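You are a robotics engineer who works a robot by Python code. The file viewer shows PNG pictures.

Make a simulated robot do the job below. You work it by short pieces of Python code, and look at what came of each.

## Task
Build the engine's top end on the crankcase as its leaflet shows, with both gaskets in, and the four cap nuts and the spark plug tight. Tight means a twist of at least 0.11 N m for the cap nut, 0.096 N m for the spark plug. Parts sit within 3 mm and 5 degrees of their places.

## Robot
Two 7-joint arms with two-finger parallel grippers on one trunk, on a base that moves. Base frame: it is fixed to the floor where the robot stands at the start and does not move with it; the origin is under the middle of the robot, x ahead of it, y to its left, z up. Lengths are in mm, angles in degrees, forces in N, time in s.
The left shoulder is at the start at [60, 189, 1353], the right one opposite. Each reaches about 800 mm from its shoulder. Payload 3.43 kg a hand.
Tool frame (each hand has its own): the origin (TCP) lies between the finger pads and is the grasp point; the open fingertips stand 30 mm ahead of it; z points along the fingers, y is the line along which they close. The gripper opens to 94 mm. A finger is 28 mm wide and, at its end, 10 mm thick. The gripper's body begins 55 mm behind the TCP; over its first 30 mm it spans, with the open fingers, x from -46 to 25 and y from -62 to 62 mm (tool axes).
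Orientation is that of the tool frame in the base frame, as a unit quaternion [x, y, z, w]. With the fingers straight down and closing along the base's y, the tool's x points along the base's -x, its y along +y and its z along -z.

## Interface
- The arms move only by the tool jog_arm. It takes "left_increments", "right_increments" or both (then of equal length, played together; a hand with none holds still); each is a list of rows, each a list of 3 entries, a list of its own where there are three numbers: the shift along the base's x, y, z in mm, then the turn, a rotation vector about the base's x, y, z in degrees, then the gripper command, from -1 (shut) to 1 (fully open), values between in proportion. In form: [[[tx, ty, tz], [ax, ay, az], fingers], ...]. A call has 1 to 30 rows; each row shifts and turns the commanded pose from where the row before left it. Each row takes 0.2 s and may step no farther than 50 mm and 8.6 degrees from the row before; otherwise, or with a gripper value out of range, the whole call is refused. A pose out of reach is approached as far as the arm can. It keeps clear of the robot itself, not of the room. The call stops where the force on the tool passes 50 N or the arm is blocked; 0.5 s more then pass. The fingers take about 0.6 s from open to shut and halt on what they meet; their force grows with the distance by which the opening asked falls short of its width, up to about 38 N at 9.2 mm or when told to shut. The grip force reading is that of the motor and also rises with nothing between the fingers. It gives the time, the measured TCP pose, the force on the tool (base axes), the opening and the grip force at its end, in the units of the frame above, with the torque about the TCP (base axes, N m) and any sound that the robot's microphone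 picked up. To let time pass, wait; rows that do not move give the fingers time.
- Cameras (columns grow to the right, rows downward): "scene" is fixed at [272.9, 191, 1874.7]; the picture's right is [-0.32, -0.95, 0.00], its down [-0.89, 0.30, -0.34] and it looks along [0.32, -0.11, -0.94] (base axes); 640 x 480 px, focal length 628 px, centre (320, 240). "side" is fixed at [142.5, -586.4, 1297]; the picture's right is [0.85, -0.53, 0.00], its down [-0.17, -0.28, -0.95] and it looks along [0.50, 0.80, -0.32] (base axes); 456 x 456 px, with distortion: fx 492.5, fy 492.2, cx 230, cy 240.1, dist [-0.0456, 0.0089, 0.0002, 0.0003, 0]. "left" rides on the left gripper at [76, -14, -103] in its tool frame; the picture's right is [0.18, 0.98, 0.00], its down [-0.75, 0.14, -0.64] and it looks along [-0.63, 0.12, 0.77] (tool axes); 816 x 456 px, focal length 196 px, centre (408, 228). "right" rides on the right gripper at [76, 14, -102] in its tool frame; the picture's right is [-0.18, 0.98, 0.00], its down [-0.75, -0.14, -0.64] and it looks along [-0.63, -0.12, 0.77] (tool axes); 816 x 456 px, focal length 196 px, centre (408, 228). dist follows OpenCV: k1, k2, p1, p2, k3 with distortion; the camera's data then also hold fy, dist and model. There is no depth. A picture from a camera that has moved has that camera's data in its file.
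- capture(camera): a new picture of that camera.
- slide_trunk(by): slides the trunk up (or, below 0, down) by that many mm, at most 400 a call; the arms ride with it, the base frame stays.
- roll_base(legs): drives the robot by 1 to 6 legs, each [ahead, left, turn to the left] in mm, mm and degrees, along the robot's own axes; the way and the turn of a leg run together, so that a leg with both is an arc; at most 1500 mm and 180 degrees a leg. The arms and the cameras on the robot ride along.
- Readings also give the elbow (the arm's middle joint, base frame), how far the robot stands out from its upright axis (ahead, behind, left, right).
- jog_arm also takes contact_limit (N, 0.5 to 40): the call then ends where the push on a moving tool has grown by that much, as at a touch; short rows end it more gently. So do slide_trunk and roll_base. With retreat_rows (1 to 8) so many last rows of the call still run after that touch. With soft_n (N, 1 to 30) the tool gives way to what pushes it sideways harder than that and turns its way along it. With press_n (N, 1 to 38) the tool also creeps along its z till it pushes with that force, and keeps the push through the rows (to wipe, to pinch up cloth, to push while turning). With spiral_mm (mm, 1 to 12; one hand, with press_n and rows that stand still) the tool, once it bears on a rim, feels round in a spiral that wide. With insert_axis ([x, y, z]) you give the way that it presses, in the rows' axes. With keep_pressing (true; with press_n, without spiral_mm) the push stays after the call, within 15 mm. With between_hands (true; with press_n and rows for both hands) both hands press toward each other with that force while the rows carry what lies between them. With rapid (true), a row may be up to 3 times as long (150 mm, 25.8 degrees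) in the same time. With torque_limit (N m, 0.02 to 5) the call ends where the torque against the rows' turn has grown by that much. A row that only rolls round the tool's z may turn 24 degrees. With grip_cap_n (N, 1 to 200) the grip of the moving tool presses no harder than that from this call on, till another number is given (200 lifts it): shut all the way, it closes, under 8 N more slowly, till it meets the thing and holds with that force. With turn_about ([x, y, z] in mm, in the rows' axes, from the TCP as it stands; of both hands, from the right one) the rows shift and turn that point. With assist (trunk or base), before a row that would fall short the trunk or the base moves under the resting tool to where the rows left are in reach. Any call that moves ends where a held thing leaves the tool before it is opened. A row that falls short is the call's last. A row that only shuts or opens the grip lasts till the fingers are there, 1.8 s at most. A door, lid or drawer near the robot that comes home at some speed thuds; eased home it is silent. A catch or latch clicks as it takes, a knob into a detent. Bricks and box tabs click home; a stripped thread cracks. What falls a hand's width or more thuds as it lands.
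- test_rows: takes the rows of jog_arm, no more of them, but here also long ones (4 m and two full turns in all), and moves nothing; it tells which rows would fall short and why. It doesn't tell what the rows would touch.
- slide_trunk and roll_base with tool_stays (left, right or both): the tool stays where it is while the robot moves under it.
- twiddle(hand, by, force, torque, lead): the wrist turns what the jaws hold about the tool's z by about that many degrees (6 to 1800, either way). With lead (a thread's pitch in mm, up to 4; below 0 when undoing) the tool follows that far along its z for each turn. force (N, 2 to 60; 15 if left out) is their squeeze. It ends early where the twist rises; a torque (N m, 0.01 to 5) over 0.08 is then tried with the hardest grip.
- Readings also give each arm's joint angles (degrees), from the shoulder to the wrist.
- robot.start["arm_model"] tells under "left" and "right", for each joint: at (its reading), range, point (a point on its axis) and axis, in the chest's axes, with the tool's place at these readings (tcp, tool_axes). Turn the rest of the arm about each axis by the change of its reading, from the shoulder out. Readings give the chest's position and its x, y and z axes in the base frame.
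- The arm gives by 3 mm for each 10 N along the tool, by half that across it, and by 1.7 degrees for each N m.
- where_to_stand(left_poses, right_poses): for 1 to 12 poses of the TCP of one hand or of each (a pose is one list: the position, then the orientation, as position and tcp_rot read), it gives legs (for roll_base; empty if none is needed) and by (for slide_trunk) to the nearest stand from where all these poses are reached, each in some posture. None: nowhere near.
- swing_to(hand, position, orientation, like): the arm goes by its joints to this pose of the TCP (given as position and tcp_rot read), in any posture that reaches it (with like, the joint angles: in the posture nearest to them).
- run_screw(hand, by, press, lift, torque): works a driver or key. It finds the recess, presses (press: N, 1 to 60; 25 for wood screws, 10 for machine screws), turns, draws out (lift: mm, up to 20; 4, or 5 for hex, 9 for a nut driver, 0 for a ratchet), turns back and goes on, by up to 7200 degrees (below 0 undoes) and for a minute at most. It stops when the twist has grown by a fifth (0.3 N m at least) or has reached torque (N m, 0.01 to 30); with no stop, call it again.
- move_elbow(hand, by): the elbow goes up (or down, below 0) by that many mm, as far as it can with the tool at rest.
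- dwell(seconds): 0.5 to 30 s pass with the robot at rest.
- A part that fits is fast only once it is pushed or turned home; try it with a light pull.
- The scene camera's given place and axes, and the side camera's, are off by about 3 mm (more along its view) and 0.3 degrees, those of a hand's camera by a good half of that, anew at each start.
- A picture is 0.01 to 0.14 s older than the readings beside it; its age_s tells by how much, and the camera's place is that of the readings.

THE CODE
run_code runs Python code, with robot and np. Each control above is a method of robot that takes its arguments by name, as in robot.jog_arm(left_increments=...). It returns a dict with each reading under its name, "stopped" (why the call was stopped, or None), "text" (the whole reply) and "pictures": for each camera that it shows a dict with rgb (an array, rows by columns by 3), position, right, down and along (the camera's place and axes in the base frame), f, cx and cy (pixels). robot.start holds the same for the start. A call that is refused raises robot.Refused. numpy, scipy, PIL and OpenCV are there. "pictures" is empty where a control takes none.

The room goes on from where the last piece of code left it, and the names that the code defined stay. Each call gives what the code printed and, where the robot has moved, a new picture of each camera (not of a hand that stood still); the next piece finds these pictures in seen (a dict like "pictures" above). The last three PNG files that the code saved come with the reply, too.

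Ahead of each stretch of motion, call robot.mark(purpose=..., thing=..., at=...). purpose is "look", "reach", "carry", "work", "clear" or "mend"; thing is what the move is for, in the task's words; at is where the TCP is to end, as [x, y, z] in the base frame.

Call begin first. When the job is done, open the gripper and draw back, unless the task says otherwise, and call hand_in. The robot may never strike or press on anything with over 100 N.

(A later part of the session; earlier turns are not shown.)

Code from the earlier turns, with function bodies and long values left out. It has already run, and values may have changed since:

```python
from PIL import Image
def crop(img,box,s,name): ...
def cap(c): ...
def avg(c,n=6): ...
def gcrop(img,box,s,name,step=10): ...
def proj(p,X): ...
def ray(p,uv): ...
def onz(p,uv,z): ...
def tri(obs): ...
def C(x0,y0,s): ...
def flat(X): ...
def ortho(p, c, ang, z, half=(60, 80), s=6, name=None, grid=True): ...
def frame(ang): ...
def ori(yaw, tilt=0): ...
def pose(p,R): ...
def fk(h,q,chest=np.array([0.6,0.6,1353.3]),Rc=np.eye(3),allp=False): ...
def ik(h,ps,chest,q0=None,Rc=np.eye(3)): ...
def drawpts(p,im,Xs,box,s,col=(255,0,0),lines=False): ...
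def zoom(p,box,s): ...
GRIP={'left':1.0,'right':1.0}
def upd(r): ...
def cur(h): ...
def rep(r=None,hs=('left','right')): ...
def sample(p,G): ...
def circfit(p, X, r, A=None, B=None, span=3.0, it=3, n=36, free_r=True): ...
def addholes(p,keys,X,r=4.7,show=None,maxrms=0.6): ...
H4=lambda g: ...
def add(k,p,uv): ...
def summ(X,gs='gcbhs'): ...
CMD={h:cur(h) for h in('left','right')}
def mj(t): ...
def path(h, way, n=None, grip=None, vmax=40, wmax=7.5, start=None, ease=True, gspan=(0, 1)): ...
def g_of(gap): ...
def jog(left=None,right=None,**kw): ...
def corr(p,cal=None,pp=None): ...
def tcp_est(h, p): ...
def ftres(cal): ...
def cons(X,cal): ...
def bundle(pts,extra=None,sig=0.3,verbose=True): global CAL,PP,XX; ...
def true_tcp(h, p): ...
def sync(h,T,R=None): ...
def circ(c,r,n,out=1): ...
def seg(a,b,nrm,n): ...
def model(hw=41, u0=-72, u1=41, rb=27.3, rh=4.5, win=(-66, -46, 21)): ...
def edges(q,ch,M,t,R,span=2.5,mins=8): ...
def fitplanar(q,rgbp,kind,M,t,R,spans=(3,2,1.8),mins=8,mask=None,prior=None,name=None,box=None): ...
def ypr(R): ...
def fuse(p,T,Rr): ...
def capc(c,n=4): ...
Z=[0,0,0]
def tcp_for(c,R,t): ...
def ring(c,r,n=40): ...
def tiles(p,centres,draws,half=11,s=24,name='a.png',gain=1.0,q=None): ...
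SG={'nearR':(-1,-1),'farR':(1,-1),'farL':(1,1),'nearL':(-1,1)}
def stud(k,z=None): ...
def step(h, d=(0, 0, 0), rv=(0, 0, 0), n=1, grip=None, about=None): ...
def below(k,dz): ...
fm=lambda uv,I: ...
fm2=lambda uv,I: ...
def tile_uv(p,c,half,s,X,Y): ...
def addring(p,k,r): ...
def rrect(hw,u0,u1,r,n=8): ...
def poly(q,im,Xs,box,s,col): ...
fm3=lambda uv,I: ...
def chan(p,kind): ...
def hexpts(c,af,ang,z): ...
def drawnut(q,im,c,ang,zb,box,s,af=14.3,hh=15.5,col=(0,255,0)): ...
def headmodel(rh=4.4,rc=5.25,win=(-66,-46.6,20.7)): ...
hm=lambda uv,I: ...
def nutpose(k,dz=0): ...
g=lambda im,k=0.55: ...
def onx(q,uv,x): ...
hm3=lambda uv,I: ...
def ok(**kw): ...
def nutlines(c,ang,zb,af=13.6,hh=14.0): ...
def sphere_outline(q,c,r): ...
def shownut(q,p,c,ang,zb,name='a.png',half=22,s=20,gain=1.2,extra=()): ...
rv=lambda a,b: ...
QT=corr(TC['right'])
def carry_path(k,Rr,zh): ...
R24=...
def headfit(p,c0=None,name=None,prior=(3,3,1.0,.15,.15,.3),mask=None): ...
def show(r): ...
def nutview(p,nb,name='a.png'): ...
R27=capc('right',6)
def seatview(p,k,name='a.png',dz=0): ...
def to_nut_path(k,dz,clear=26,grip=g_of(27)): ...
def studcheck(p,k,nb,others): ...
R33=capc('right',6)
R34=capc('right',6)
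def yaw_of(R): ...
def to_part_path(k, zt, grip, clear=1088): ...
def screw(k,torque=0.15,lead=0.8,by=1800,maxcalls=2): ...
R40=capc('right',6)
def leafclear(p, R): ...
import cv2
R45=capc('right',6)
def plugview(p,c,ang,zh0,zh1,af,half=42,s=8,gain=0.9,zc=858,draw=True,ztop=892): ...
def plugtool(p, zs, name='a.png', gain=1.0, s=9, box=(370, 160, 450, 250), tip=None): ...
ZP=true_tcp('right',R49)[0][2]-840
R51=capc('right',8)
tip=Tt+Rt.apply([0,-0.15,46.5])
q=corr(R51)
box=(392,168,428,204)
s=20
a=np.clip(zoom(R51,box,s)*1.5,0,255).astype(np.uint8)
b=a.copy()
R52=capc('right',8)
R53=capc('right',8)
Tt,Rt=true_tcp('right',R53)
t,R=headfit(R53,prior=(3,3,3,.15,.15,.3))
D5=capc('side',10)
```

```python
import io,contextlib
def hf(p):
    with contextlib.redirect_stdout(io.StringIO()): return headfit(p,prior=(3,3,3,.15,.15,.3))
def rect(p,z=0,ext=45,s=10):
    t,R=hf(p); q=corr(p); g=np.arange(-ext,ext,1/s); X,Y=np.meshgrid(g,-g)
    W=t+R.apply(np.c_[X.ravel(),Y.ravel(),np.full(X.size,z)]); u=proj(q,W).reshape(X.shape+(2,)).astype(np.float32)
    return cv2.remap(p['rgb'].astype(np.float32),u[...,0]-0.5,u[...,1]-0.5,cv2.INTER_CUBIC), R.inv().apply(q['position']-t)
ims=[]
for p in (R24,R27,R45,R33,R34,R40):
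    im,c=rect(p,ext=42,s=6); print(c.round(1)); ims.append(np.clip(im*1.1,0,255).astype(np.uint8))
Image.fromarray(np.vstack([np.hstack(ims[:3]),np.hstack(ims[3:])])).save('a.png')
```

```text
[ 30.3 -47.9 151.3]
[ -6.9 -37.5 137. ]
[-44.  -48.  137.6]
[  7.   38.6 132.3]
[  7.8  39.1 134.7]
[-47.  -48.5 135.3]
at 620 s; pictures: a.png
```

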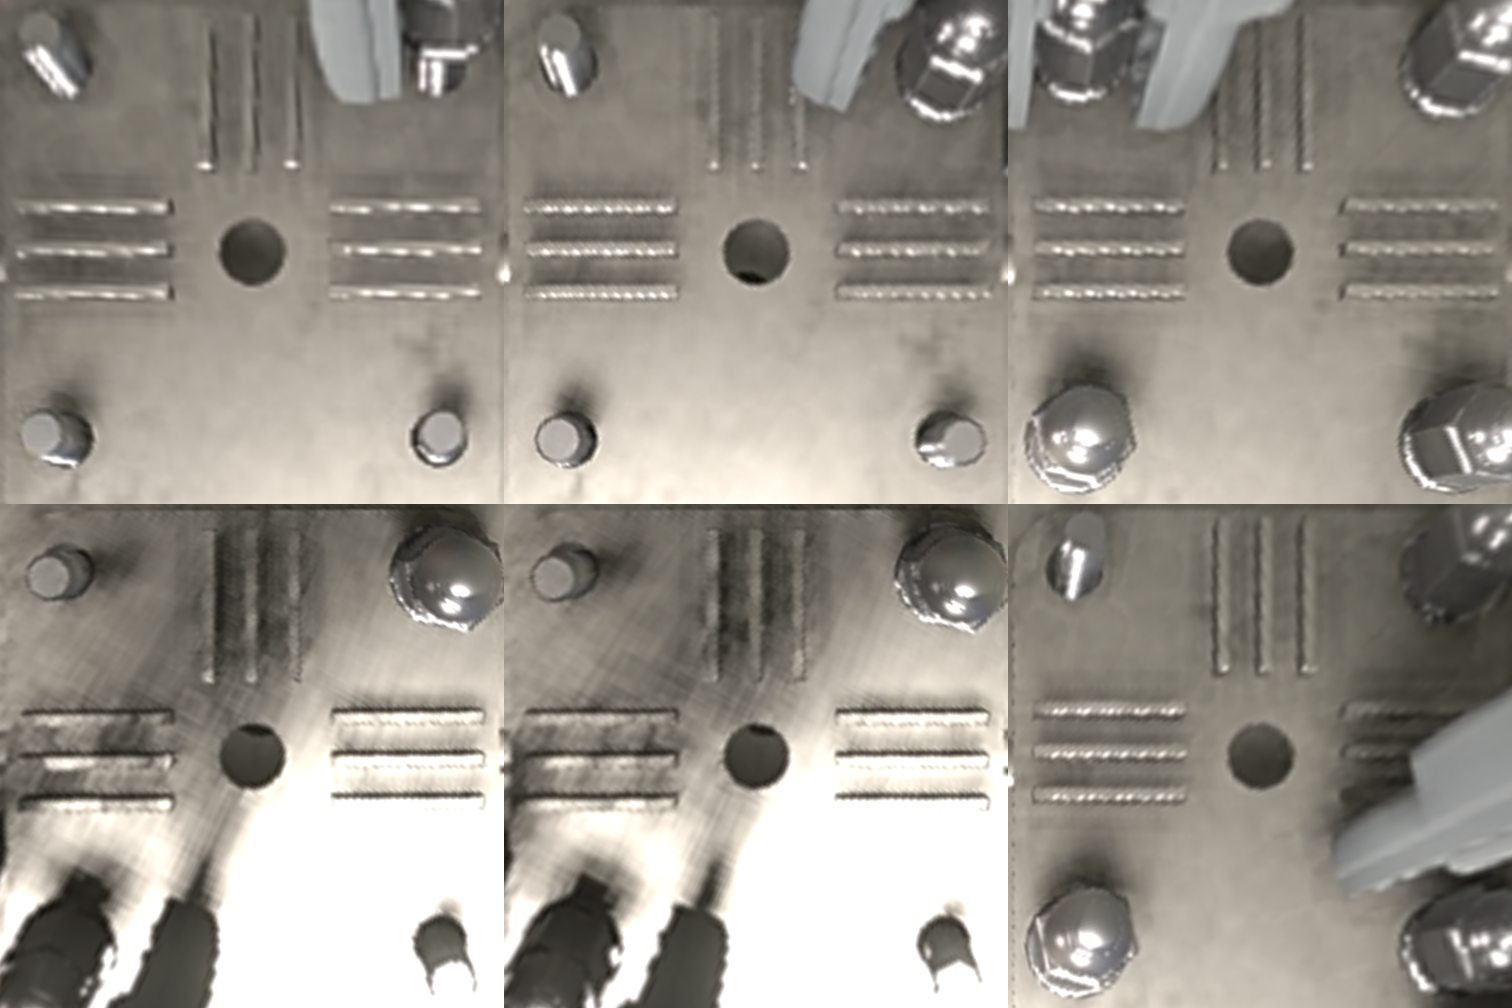

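```python
p0,R0_=CMD['right']; Rv=ori(yaw_of(R0_)); print(yaw_of(R0_))
end=np.array([585,-55,1150.])
rr=path('right',[(p0+[0,0,35],Rv),(p0+[0,0,72],Rv),(np.array([556,70,1148]),Rv),(end,Rv)],vmax=30,grip=1.0,gspan=(0.3,0.85))
gl=GRIP['left']; n=len(rr)
ll=[[Z,Z,float(gl+(1-gl)*min(1,(i+1)/(n*0.6)))] for i in range(n)]
p,R=CMD['right']
for w in rr:
    p=p+np.array(w[0]); print(p.round(0),round(w[2],2))
if ok(right_increments=rr,left_increments=ll):
    robot.mark(purpose='clear',thing='spark plug',at=end.tolist())
    r=jog(left=ll,right=rr)
    S9=capc('scene',10); D9=capc('side',10); R54=capc('right',8); L9=capc('left',8)
    gcrop(S9['rgb'],(235,200,385,360),6,'a.png'); gcrop(D9['rgb'],(145,185,285,380),5,'b.png')
```

```text
-21.429371446853224
[ 539.  142. 1068.] -0.46
[ 539.  142. 1089.] -0.46
[ 539.  142. 1123.] -0.46
[ 541.  134. 1137.] -0.29
[ 549.  100. 1145.] -0.05
[ 557.   65. 1148.] 0.19
[ 564.   35. 1149.] 0.43
[ 571.    5. 1150.] 0.67
[ 578.  -25. 1150.] 0.92
[ 583.  -45. 1150.] 1.0
[ 585.  -55. 1150.] 1.0
every row is in reach
left cmd [ 538.7  374.4 1039.2] meas-cmd [-0.4  0.2 -0.2] [-0.12  0.1  -0.12]
right cmd [ 585.  -55. 1150.] meas-cmd [-0.8  0.6 -0.9] [ 0.09 -0.13  0.11]
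stopped: None | sound: {}
left [ 538.3  374.6 1039. ] yaw 6.59 z [-0.0043, -0.1003, -0.9949] F [-0.4, -0.8, -0.5] T [-0.01, -0.03, 0.0] gap 93.4 0.0 q [35.4, 35.6, 9.6, 123.1, 16.7, 15.8, -45.1]
right [ 584.2  -54.4 1149.1] yaw -21.32 z [0.0023, 0.0016, -1.0] F [-0.5, 0.0, 0.9] T [0.01, -0.01, 0.02] gap 94.2 0.0 q [-20.4, 4.5, 31.9, 107.0, 0.0, 36.3, 41.8]
left joints allow a turn about the tool's z of: [130.0, -220.0]
right joints allow a turn about the tool's z of: [130.0, -210.0]
at 623 s; pictures: scene, right, left, side, a.png, b.png
```

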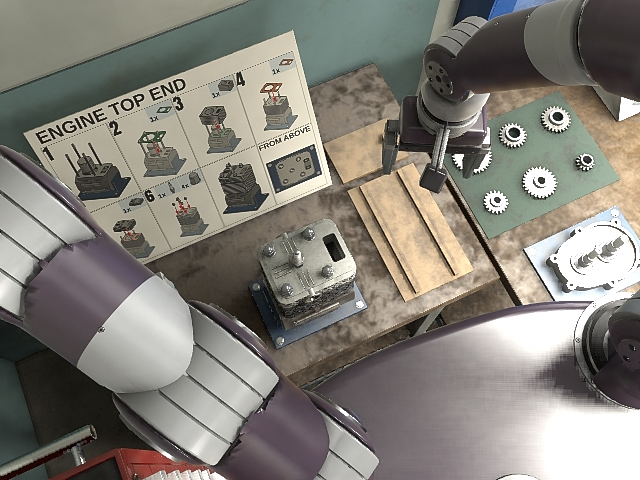

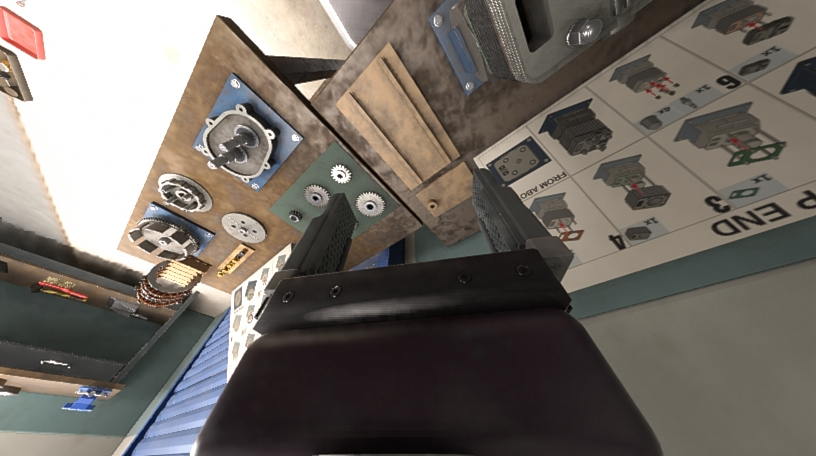

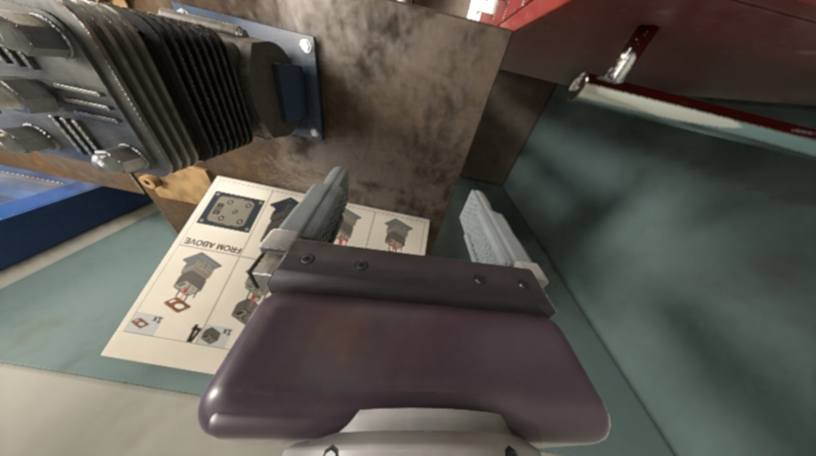

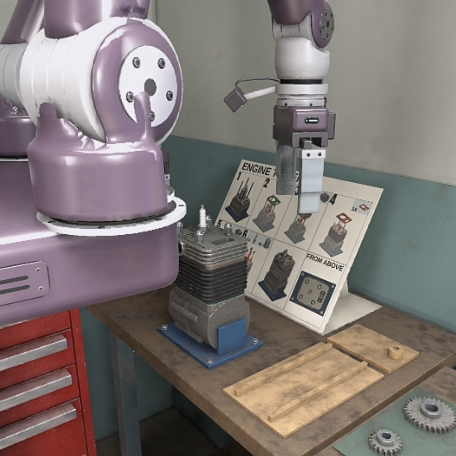

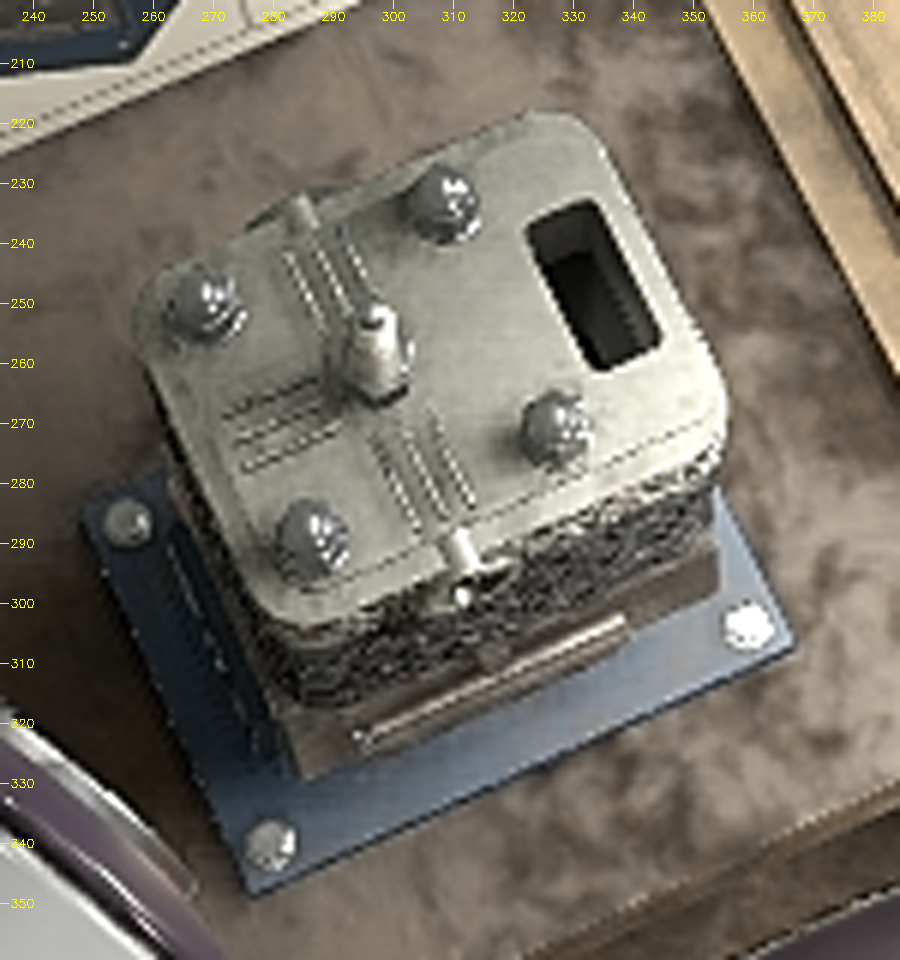

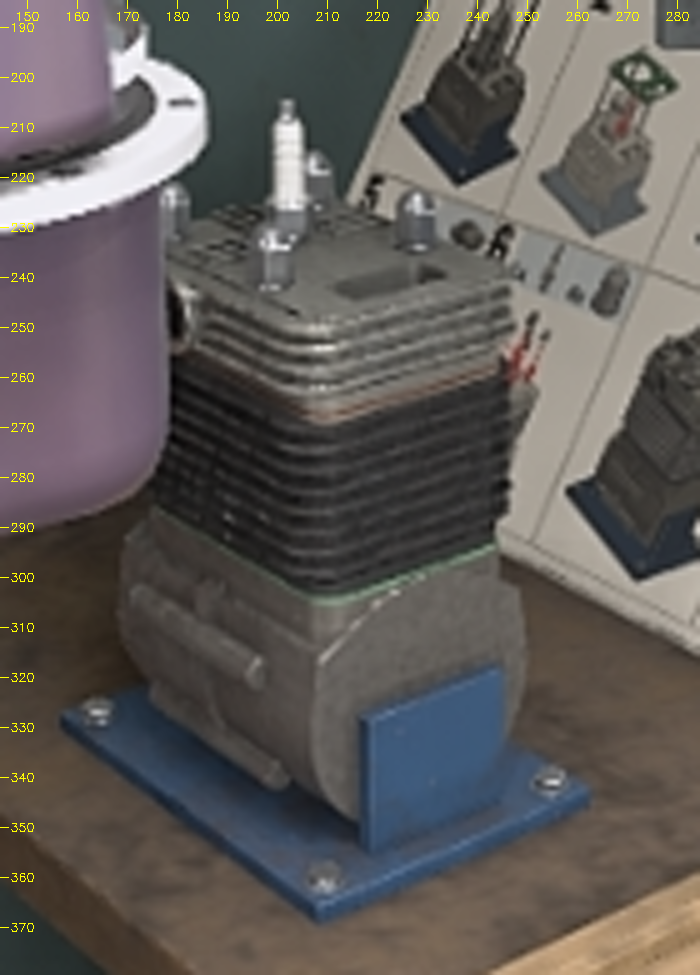

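```python
q=corr(D9); box=(170,198,240,250); s=16
im=np.clip(zoom(D9,box,s)*1.3,0,255).astype(np.uint8)
for k in SG:
    c=stud(k,1024.3); poly(q,im,ring(c,8.2),box,s,(0,255,255)); poly(q,im,sphere_outline(q,c+[0,0,14.6],6.4),box,s,(255,255,0))
c=np.array([539.5,142.7,1024.3]); poly(q,im,ring(c+[0,0,51],3),box,s,(255,0,0)); poly(q,im,ring(c+[0,0,15],9),box,s,(0,255,0))
Image.fromarray(im).save('a.png')
s0=robot.start['pictures']
Image.fromarray(np.hstack([s0['scene']['rgb'].astype(np.uint8),S9['rgb'].astype(np.uint8)])).save('b.png')
Image.fromarray(np.hstack([s0['side']['rgb'].astype(np.uint8),D9['rgb'].astype(np.uint8)])).save('c.png')
```

```text
at 623 s; pictures: a.png, b.png, c.png
```

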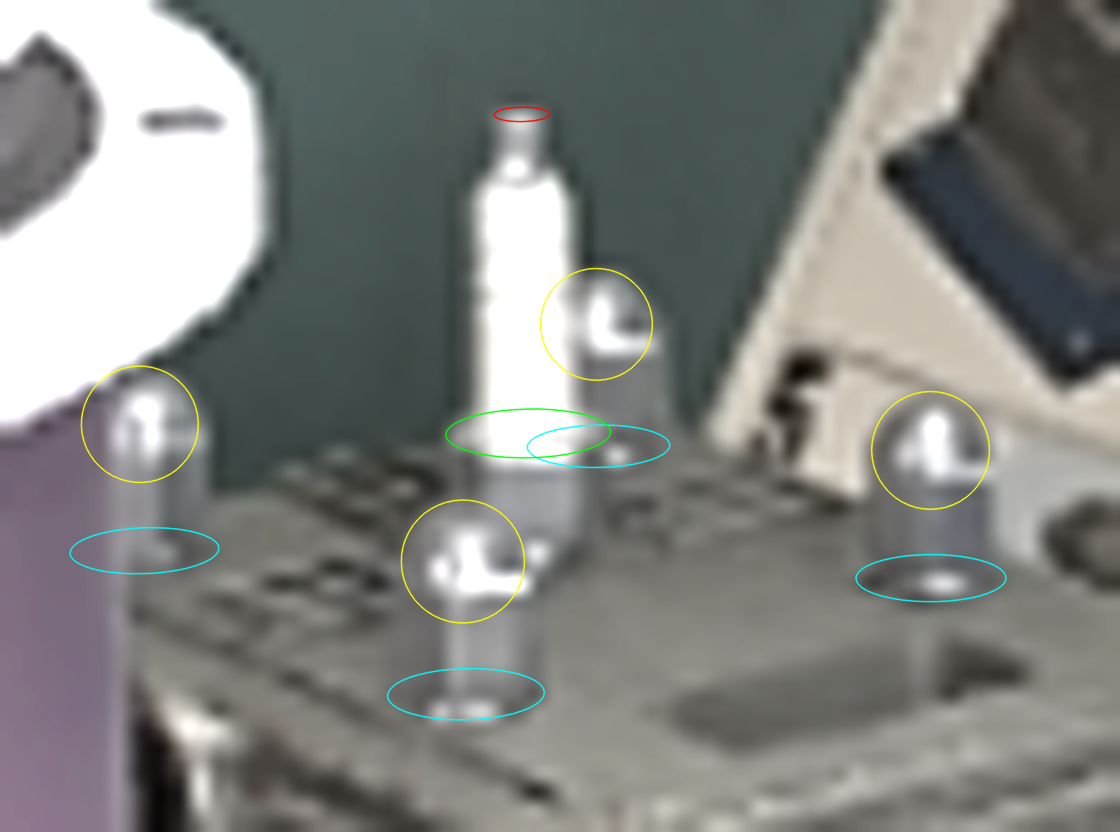

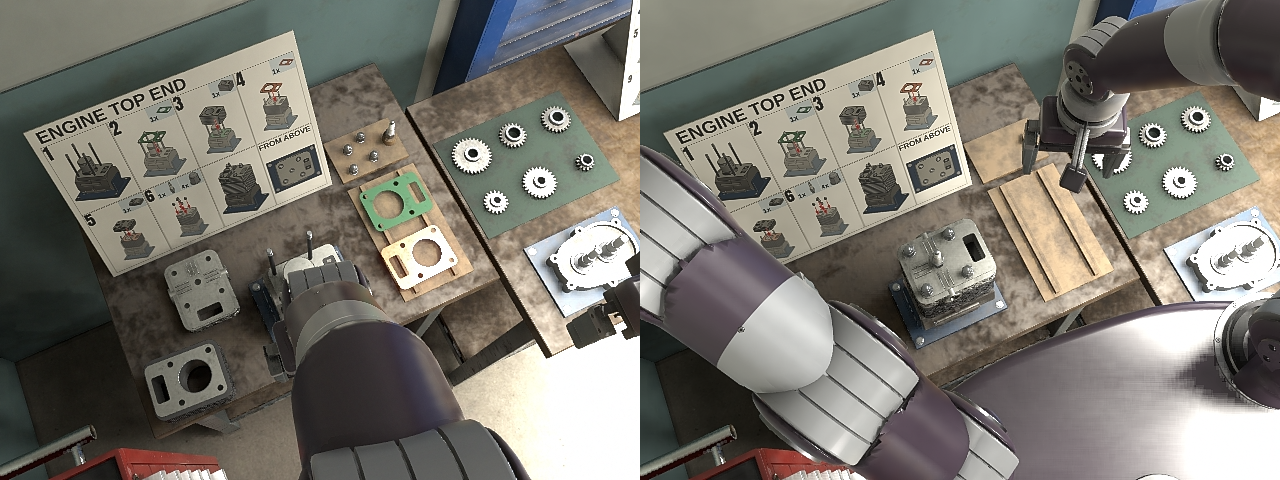

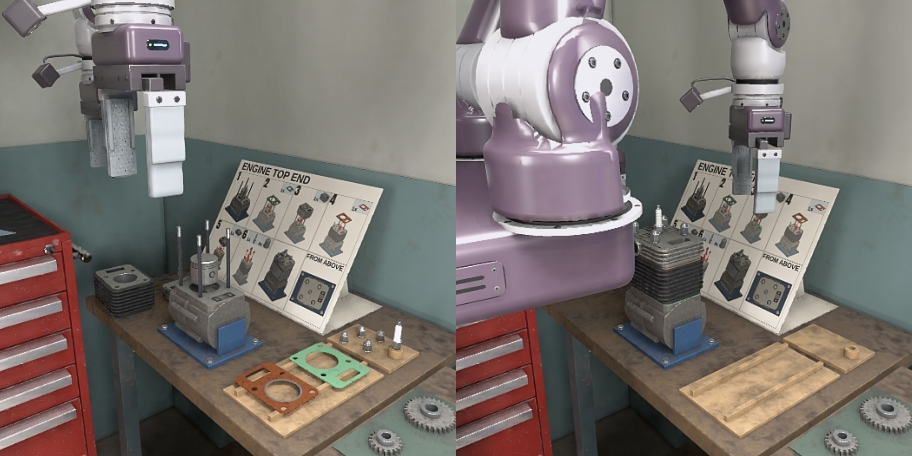

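Request:
hand_in()

```text
Handed in.
```

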